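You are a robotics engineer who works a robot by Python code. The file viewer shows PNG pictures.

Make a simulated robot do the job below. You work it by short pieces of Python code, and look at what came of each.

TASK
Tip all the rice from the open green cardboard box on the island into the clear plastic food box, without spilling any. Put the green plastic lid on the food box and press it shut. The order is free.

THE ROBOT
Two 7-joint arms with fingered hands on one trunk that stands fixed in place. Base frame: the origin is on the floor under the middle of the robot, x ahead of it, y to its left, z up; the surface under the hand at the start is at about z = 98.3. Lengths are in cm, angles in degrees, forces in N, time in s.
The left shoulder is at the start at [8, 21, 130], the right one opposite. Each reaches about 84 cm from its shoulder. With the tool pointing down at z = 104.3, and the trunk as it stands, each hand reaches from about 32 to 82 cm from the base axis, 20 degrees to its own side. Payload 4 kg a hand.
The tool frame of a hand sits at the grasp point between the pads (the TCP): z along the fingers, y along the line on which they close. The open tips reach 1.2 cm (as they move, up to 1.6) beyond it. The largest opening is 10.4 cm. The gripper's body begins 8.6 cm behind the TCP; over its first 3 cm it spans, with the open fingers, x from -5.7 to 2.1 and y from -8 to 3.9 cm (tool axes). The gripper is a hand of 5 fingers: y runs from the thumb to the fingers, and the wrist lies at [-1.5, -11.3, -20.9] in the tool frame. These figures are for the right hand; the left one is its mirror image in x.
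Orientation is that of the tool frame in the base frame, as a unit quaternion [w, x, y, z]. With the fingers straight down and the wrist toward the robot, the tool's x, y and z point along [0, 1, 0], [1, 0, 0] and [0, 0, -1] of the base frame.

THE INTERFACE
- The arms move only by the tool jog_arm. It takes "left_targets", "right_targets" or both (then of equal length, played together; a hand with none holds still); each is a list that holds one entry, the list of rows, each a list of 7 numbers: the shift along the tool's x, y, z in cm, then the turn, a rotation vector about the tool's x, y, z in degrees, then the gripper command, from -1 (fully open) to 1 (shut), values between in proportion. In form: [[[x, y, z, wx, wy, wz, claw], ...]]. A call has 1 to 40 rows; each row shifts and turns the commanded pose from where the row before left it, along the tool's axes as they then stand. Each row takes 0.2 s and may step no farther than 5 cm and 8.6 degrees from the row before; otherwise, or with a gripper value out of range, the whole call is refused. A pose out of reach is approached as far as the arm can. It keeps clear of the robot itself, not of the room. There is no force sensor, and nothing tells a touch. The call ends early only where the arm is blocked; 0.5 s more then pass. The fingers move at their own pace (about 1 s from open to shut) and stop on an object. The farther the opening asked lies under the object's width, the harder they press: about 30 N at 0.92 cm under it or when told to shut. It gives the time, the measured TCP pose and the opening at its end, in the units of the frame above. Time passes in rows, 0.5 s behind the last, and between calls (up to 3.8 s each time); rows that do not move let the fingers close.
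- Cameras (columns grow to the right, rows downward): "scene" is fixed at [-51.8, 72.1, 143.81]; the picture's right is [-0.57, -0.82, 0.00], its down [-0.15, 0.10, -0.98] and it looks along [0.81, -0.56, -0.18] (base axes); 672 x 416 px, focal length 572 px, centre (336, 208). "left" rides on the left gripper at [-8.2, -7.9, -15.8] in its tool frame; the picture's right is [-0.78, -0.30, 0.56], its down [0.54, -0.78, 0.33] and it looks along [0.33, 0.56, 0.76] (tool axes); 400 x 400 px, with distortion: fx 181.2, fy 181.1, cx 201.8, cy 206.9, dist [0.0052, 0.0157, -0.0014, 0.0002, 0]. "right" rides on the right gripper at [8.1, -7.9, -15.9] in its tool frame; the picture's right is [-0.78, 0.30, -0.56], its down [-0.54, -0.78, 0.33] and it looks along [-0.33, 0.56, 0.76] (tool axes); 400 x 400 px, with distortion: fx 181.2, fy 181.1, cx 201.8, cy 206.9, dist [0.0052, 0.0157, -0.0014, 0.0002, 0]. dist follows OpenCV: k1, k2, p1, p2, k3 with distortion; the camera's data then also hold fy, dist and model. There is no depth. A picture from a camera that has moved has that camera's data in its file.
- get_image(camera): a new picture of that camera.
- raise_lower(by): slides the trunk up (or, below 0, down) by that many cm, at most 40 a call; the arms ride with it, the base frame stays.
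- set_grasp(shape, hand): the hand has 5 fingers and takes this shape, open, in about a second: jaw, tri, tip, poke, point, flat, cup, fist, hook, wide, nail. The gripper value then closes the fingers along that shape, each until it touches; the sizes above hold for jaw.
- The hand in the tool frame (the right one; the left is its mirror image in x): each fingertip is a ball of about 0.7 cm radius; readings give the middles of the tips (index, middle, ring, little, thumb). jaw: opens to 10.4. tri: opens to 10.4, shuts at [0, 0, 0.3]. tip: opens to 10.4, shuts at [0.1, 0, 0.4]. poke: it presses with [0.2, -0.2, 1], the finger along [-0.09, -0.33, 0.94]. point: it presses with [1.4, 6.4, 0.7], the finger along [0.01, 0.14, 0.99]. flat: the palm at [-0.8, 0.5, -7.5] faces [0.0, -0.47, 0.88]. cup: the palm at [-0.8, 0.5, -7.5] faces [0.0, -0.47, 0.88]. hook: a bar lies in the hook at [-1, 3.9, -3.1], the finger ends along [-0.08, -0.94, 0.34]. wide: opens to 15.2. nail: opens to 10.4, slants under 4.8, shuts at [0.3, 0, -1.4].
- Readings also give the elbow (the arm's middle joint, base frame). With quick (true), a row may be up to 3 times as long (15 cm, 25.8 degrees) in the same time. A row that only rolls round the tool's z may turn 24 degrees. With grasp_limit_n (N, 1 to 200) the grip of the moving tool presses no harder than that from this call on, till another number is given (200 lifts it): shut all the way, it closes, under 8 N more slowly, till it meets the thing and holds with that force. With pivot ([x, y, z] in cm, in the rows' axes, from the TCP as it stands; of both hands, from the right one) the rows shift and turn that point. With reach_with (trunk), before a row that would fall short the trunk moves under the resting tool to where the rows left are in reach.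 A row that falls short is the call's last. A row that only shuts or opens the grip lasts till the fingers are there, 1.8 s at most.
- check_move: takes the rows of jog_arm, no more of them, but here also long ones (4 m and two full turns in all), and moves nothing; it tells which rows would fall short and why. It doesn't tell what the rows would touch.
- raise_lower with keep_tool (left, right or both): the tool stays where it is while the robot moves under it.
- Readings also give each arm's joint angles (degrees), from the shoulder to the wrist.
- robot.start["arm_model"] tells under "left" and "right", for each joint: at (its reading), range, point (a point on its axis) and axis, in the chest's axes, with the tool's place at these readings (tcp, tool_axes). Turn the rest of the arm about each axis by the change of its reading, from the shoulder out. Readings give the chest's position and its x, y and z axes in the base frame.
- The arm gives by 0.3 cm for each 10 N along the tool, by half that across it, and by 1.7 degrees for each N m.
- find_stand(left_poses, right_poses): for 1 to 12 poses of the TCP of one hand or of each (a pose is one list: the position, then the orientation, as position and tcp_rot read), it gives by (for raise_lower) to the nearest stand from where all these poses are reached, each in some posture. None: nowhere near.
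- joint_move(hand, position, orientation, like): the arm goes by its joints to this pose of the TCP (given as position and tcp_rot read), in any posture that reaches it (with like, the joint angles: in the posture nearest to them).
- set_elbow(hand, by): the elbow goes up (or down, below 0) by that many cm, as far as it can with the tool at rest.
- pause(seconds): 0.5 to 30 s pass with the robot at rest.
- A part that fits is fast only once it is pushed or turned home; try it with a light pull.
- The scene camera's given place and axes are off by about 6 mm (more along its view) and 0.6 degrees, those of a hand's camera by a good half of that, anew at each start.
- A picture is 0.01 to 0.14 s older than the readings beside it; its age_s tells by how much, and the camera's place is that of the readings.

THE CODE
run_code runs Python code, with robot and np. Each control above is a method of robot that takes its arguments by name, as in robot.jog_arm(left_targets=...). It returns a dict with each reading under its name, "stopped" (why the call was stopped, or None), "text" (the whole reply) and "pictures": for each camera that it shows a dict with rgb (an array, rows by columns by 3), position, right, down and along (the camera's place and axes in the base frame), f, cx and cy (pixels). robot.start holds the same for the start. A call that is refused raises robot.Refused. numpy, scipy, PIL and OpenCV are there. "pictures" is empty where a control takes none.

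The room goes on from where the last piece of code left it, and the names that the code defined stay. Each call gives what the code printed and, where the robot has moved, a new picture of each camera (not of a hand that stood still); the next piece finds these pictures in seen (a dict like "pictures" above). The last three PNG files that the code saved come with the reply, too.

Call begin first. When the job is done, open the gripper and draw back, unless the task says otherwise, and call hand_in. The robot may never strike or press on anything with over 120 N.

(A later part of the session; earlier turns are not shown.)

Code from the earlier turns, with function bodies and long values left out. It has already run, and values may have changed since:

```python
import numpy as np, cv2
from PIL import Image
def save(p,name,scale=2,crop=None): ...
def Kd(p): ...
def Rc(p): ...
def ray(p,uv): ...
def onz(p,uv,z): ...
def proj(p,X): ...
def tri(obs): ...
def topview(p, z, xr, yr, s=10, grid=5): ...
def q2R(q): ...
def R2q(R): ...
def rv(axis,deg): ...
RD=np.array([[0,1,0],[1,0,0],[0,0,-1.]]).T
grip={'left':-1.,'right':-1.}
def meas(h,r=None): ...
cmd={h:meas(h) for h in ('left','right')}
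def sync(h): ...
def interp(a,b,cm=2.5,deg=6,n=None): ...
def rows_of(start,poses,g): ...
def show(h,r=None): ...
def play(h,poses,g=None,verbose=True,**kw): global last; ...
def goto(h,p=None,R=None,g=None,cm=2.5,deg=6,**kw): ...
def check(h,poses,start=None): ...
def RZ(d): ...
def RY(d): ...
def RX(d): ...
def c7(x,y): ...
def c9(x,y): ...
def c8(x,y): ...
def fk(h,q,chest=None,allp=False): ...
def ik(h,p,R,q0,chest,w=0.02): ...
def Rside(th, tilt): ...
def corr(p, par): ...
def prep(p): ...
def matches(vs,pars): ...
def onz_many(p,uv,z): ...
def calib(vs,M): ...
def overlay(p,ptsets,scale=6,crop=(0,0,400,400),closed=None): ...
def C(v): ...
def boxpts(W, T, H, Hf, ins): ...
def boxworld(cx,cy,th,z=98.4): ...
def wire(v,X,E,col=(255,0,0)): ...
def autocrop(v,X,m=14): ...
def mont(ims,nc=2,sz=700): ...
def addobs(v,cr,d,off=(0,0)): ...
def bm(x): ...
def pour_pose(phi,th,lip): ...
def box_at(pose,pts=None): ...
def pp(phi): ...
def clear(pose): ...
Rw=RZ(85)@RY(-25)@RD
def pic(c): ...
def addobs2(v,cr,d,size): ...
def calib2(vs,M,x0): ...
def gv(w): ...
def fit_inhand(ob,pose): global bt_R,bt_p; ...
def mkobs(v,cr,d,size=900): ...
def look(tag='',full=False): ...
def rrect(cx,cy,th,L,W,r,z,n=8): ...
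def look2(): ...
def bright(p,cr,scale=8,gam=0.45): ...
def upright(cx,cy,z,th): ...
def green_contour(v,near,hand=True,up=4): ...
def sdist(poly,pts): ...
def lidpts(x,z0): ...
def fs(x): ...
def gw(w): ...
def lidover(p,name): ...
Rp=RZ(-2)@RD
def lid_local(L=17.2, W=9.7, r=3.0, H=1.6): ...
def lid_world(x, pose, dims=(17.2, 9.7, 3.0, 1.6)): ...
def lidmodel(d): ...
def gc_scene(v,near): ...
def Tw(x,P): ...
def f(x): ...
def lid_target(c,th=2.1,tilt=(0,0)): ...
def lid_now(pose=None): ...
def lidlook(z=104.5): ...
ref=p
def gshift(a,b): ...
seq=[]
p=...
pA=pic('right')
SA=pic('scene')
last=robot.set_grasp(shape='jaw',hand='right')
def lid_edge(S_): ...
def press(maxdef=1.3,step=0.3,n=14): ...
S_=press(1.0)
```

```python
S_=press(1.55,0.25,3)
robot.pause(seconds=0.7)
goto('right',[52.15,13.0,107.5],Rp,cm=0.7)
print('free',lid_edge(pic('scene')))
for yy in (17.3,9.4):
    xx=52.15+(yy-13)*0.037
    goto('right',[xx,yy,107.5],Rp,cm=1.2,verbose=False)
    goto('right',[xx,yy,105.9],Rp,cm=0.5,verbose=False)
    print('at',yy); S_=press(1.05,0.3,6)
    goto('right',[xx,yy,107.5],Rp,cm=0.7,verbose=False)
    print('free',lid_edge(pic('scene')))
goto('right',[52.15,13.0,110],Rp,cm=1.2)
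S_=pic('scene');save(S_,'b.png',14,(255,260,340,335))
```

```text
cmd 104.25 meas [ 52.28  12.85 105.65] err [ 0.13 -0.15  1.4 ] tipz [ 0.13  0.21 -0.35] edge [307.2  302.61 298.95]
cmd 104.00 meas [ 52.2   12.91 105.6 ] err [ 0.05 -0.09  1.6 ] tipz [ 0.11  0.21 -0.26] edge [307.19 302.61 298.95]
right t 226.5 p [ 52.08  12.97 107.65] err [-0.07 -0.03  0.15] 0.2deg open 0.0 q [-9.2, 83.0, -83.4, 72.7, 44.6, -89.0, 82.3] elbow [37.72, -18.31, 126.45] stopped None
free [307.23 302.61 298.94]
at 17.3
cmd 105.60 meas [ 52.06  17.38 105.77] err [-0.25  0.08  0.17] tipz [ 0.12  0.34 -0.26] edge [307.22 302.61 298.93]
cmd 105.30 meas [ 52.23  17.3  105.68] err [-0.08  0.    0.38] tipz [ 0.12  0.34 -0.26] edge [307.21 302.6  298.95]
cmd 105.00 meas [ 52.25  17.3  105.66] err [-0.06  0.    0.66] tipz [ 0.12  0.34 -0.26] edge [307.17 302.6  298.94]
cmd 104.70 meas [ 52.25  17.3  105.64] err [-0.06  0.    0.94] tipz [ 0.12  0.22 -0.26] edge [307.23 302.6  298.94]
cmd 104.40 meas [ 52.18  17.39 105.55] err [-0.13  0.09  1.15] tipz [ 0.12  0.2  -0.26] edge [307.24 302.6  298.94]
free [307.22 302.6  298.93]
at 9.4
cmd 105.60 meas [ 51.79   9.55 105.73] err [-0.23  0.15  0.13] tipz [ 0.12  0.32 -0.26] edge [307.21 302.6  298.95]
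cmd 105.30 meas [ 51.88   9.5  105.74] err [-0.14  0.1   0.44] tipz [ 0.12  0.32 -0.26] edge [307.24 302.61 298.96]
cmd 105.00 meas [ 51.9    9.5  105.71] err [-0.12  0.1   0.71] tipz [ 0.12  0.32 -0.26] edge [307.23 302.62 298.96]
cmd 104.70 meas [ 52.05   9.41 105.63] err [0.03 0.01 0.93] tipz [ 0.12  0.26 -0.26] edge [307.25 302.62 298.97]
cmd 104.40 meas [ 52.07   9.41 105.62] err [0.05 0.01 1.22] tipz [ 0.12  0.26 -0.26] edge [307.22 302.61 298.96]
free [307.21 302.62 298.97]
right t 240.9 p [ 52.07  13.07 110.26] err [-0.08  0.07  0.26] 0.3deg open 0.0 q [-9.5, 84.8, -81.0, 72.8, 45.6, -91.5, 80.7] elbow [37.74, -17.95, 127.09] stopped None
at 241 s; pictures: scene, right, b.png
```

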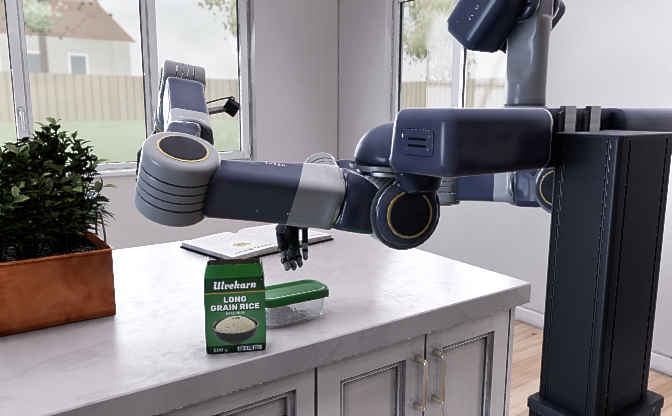

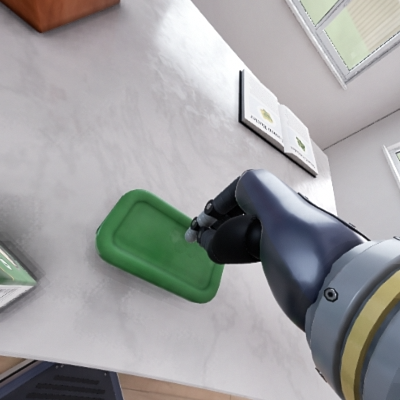

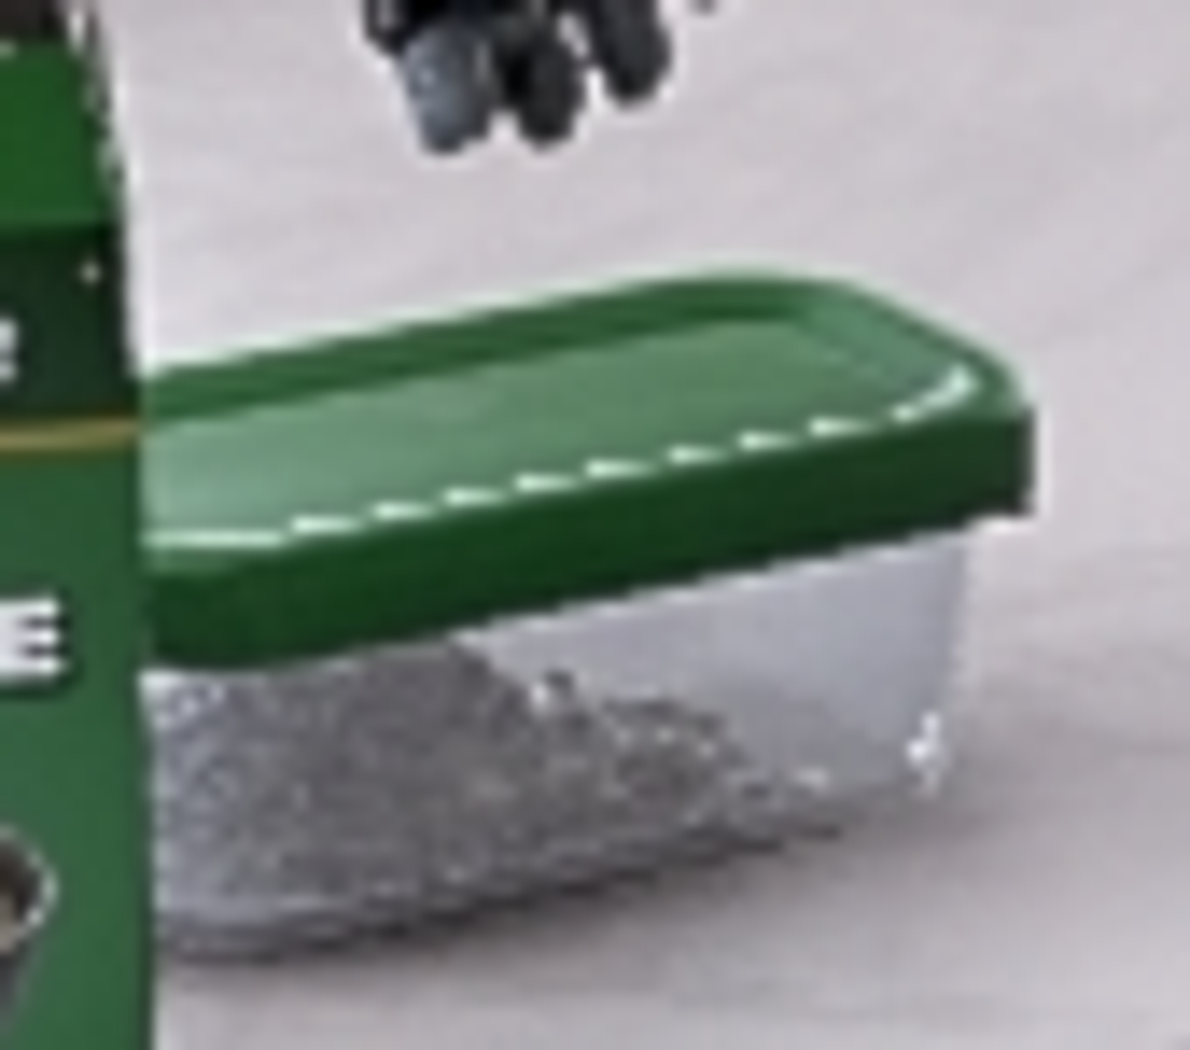

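```python
last=robot.set_grasp(shape='wide',hand='right');grip['right']=-1
play('right',[cmd['right']]*2,g=gw(12.0),grasp_limit_n=10)
goto('right',[52.2,12.95,104.75],Rp,cm=1)
play('right',[cmd['right']]*4,g=[gw(w) for w in (11,10.4,9.6,8.6)])
play('right',[cmd['right']]*2,g=1.0)
S1=pic('scene')
goto('right',cmd['right'][0]+[0,0,1.1],cm=0.2)
S2=pic('scene')
mont([overlay(s_,[],9,(255,255,340,340)) for s_ in (S1,S2)],2,765).save('a.png')
```

```text
right t 245.6 p [ 52.07  13.05 110.22] err [-0.08  0.05  0.22] 0.3deg open 12.08 q [-9.5, 84.8, -81.0, 72.8, 45.5, -91.5, 80.7] elbow [37.74, -17.95, 127.09] stopped None
right t 247.1 p [ 51.95  12.96 104.95] err [-0.25  0.01  0.2 ] 0.3deg open 11.89 q [-9.2, 80.1, -84.9, 72.2, 42.3, -86.9, 83.4] elbow [37.71, -18.17, 124.66] stopped None
right t 249.4 p [ 52.03  13.07 105.17] err [-0.17  0.12  0.42] 0.3deg open 9.07 q [-9.1, 80.3, -84.8, 72.2, 42.5, -87.0, 83.3] elbow [37.46, -18.15, 124.87] stopped None
right t 250.0 p [ 52.01  13.07 105.12] err [-0.19  0.12  0.37] 0.4deg open 9.02 q [-9.1, 80.2, -84.8, 72.2, 42.6, -87.0, 83.2] elbow [37.46, -18.15, 124.87] stopped None
right t 251.5 p [ 51.93  12.88 105.98] err [-0.27 -0.07  0.13] 0.3deg open 9.11 q [-9.0, 81.0, -84.0, 72.9, 42.9, -88.2, 82.9] elbow [37.5, -18.51, 125.07] stopped None
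at 252 s; pictures: scene, right, a.png
```

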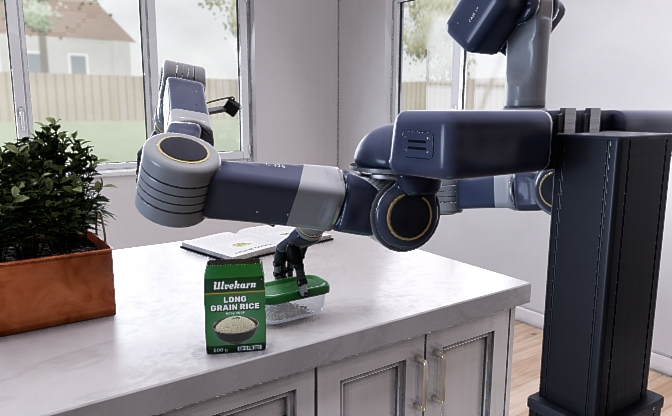

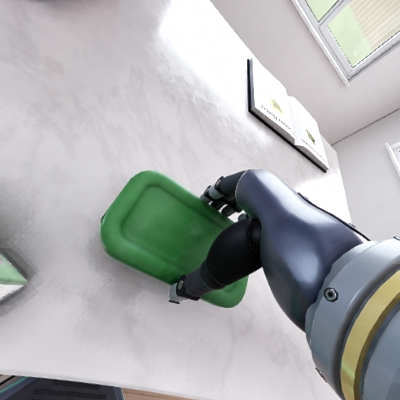

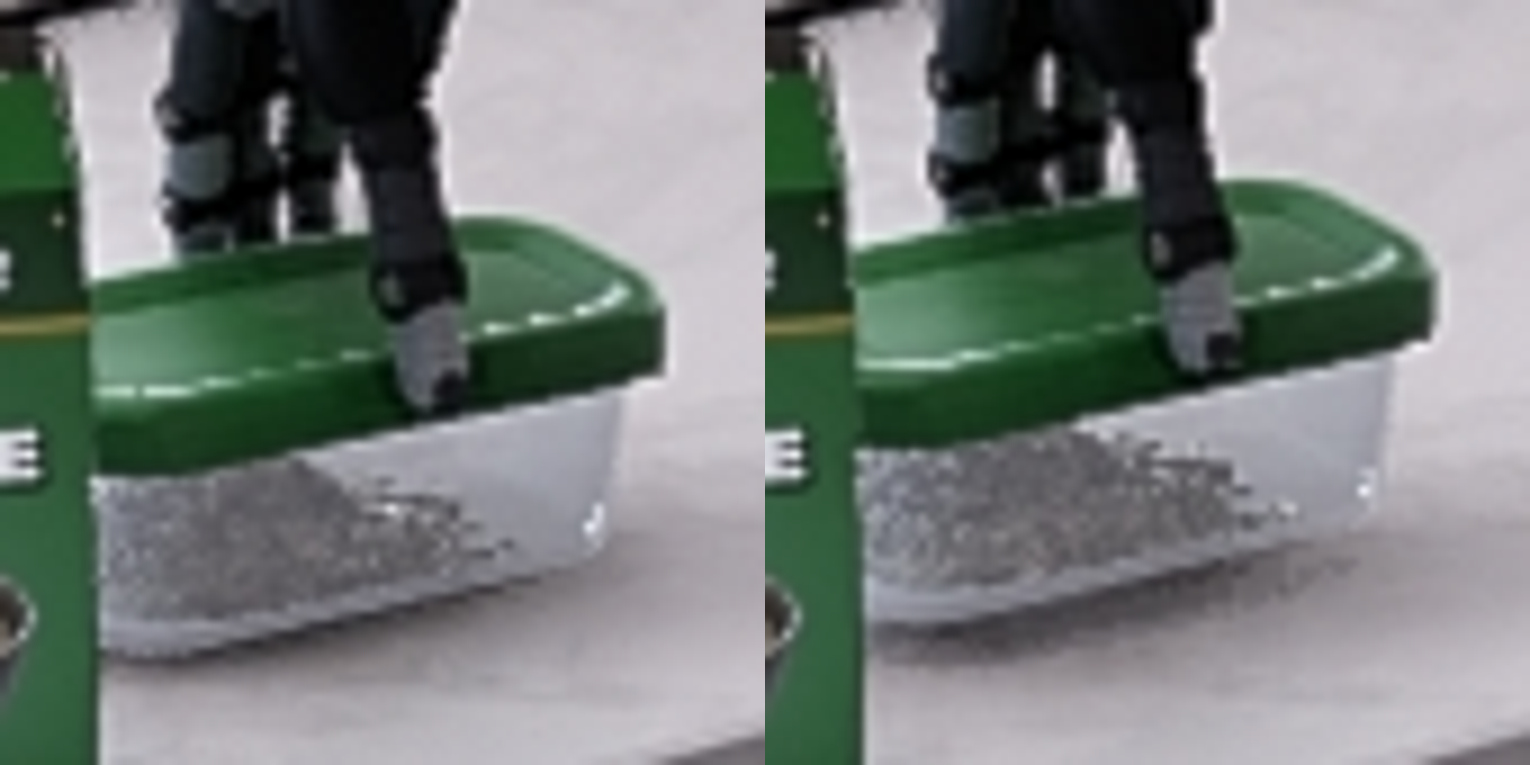

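```python
goto('right',cmd['right'][0]+[0,0,-0.95],cm=0.15)
play('right',[cmd['right']]*4,g=[gw(w) for w in (9.3,10.2,11.2,12.4)])
goto('right',cmd['right'][0]+[0,0,7],cm=1)
goto('right',[53,5,120],Rp,cm=2)
p1=pic('right');S_=pic('scene');print(lid_edge(S_))
goto('right',[60,-10,115],Rw,cm=2,deg=6)
p2=pic('right')
goto('right',[56,-18,126],RZ(30)@RD,cm=2,deg=6)
last=robot.set_grasp(shape='jaw',hand='right');grip['right']=-1
save(p1,'a.png',2.6);save(p2,'b.png',5,(40,60,240,260));save(pic('scene'),'c.png',6,(190,240,400,370))
```

```text
right t 255.0 p [ 52.03  12.96 105.11] err [-0.17  0.01  0.21] 0.3deg open 9.15 q [-9.1, 81.0, -85.5, 72.3, 43.2, -86.8, 83.7] elbow [37.61, -18.13, 125.23] stopped None
right t 262.3 p [ 51.95  12.96 104.92] err [-0.25  0.01  0.02] 0.4deg open 11.89 q [-9.1, 80.8, -85.6, 72.4, 43.1, -86.7, 83.8] elbow [37.24, -18.33, 124.83] stopped None
right t 264.3 p [ 51.95  13.06 112.03] err [-0.25  0.11  0.13] 0.4deg open 11.89 q [-9.5, 87.5, -80.3, 72.6, 47.8, -92.7, 79.9] elbow [37.6, -18.13, 128.51] stopped None
right t 266.0 p [ 52.78   4.8  120.13] err [-0.22 -0.2   0.13] 0.3deg open 11.89 q [3.6, 93.8, -71.9, 82.2, 54.2, -99.4, 72.2] elbow [37.78, -24.75, 131.96] stopped None
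[307.25 302.65 298.97]
right t 269.6 p [ 59.99 -10.07 114.91] err [-0.01 -0.07 -0.09] 0.1deg open 11.89 q [29.5, 72.1, -51.8, 52.4, 109.8, -84.3, -68.4] elbow [31.97, -36.08, 119.56] stopped None
right t 272.3 p [ 55.74 -18.05 126.1 ] err [-0.26 -0.05  0.1 ] 0.3deg open 11.89 q [45.7, 95.2, -60.5, 84.2, 86.1, -83.0, 9.3] elbow [27.41, -43.61, 132.16] stopped None
at 274 s; pictures: scene, right, a.png, b.png, c.png
```

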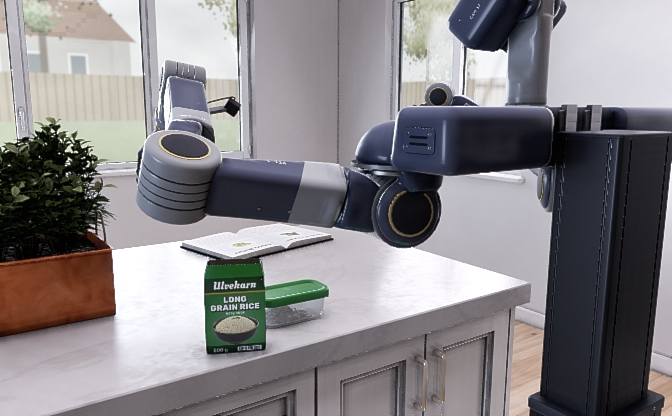

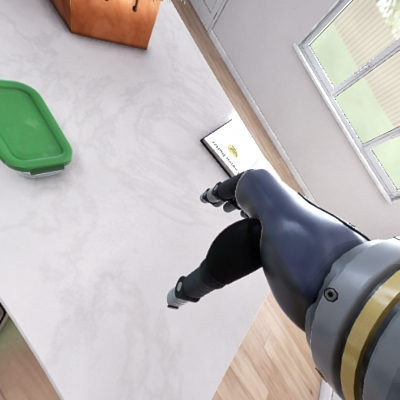

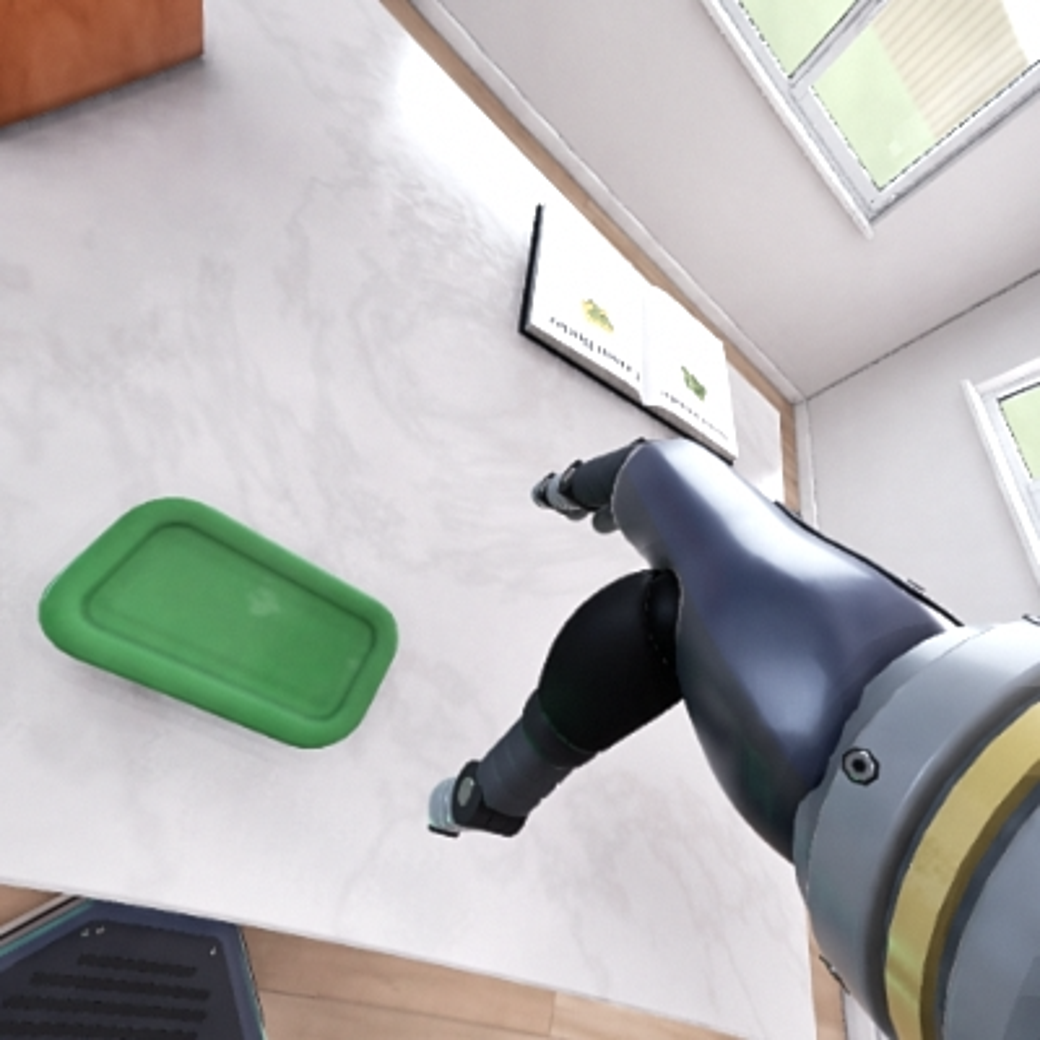

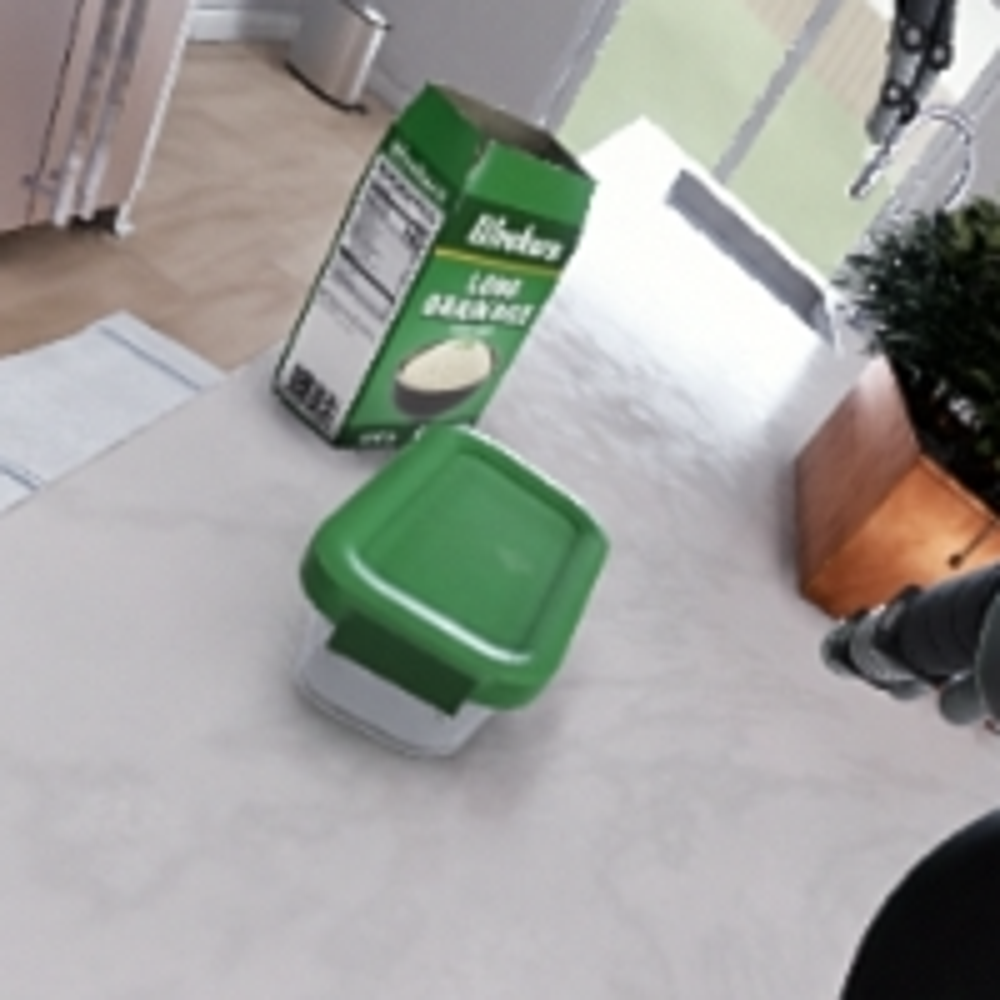

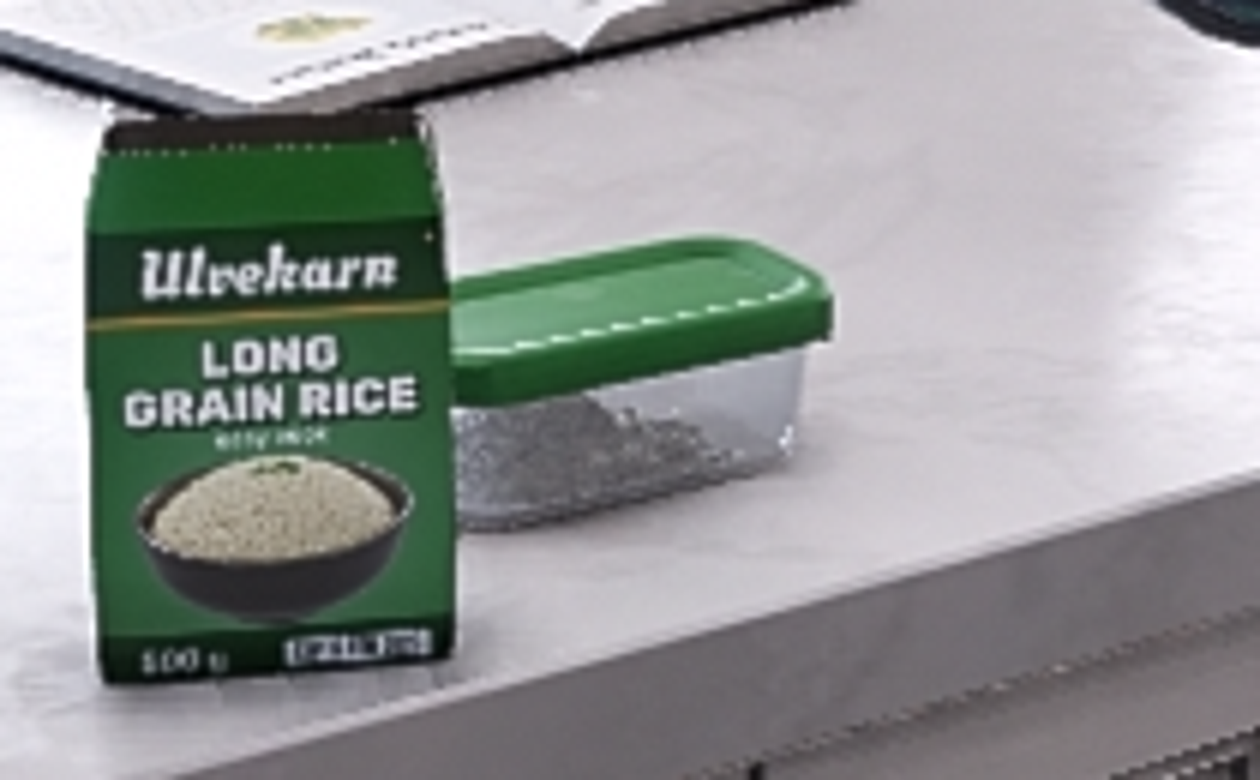

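Request:
hand_in()

```text
Handed in.
```

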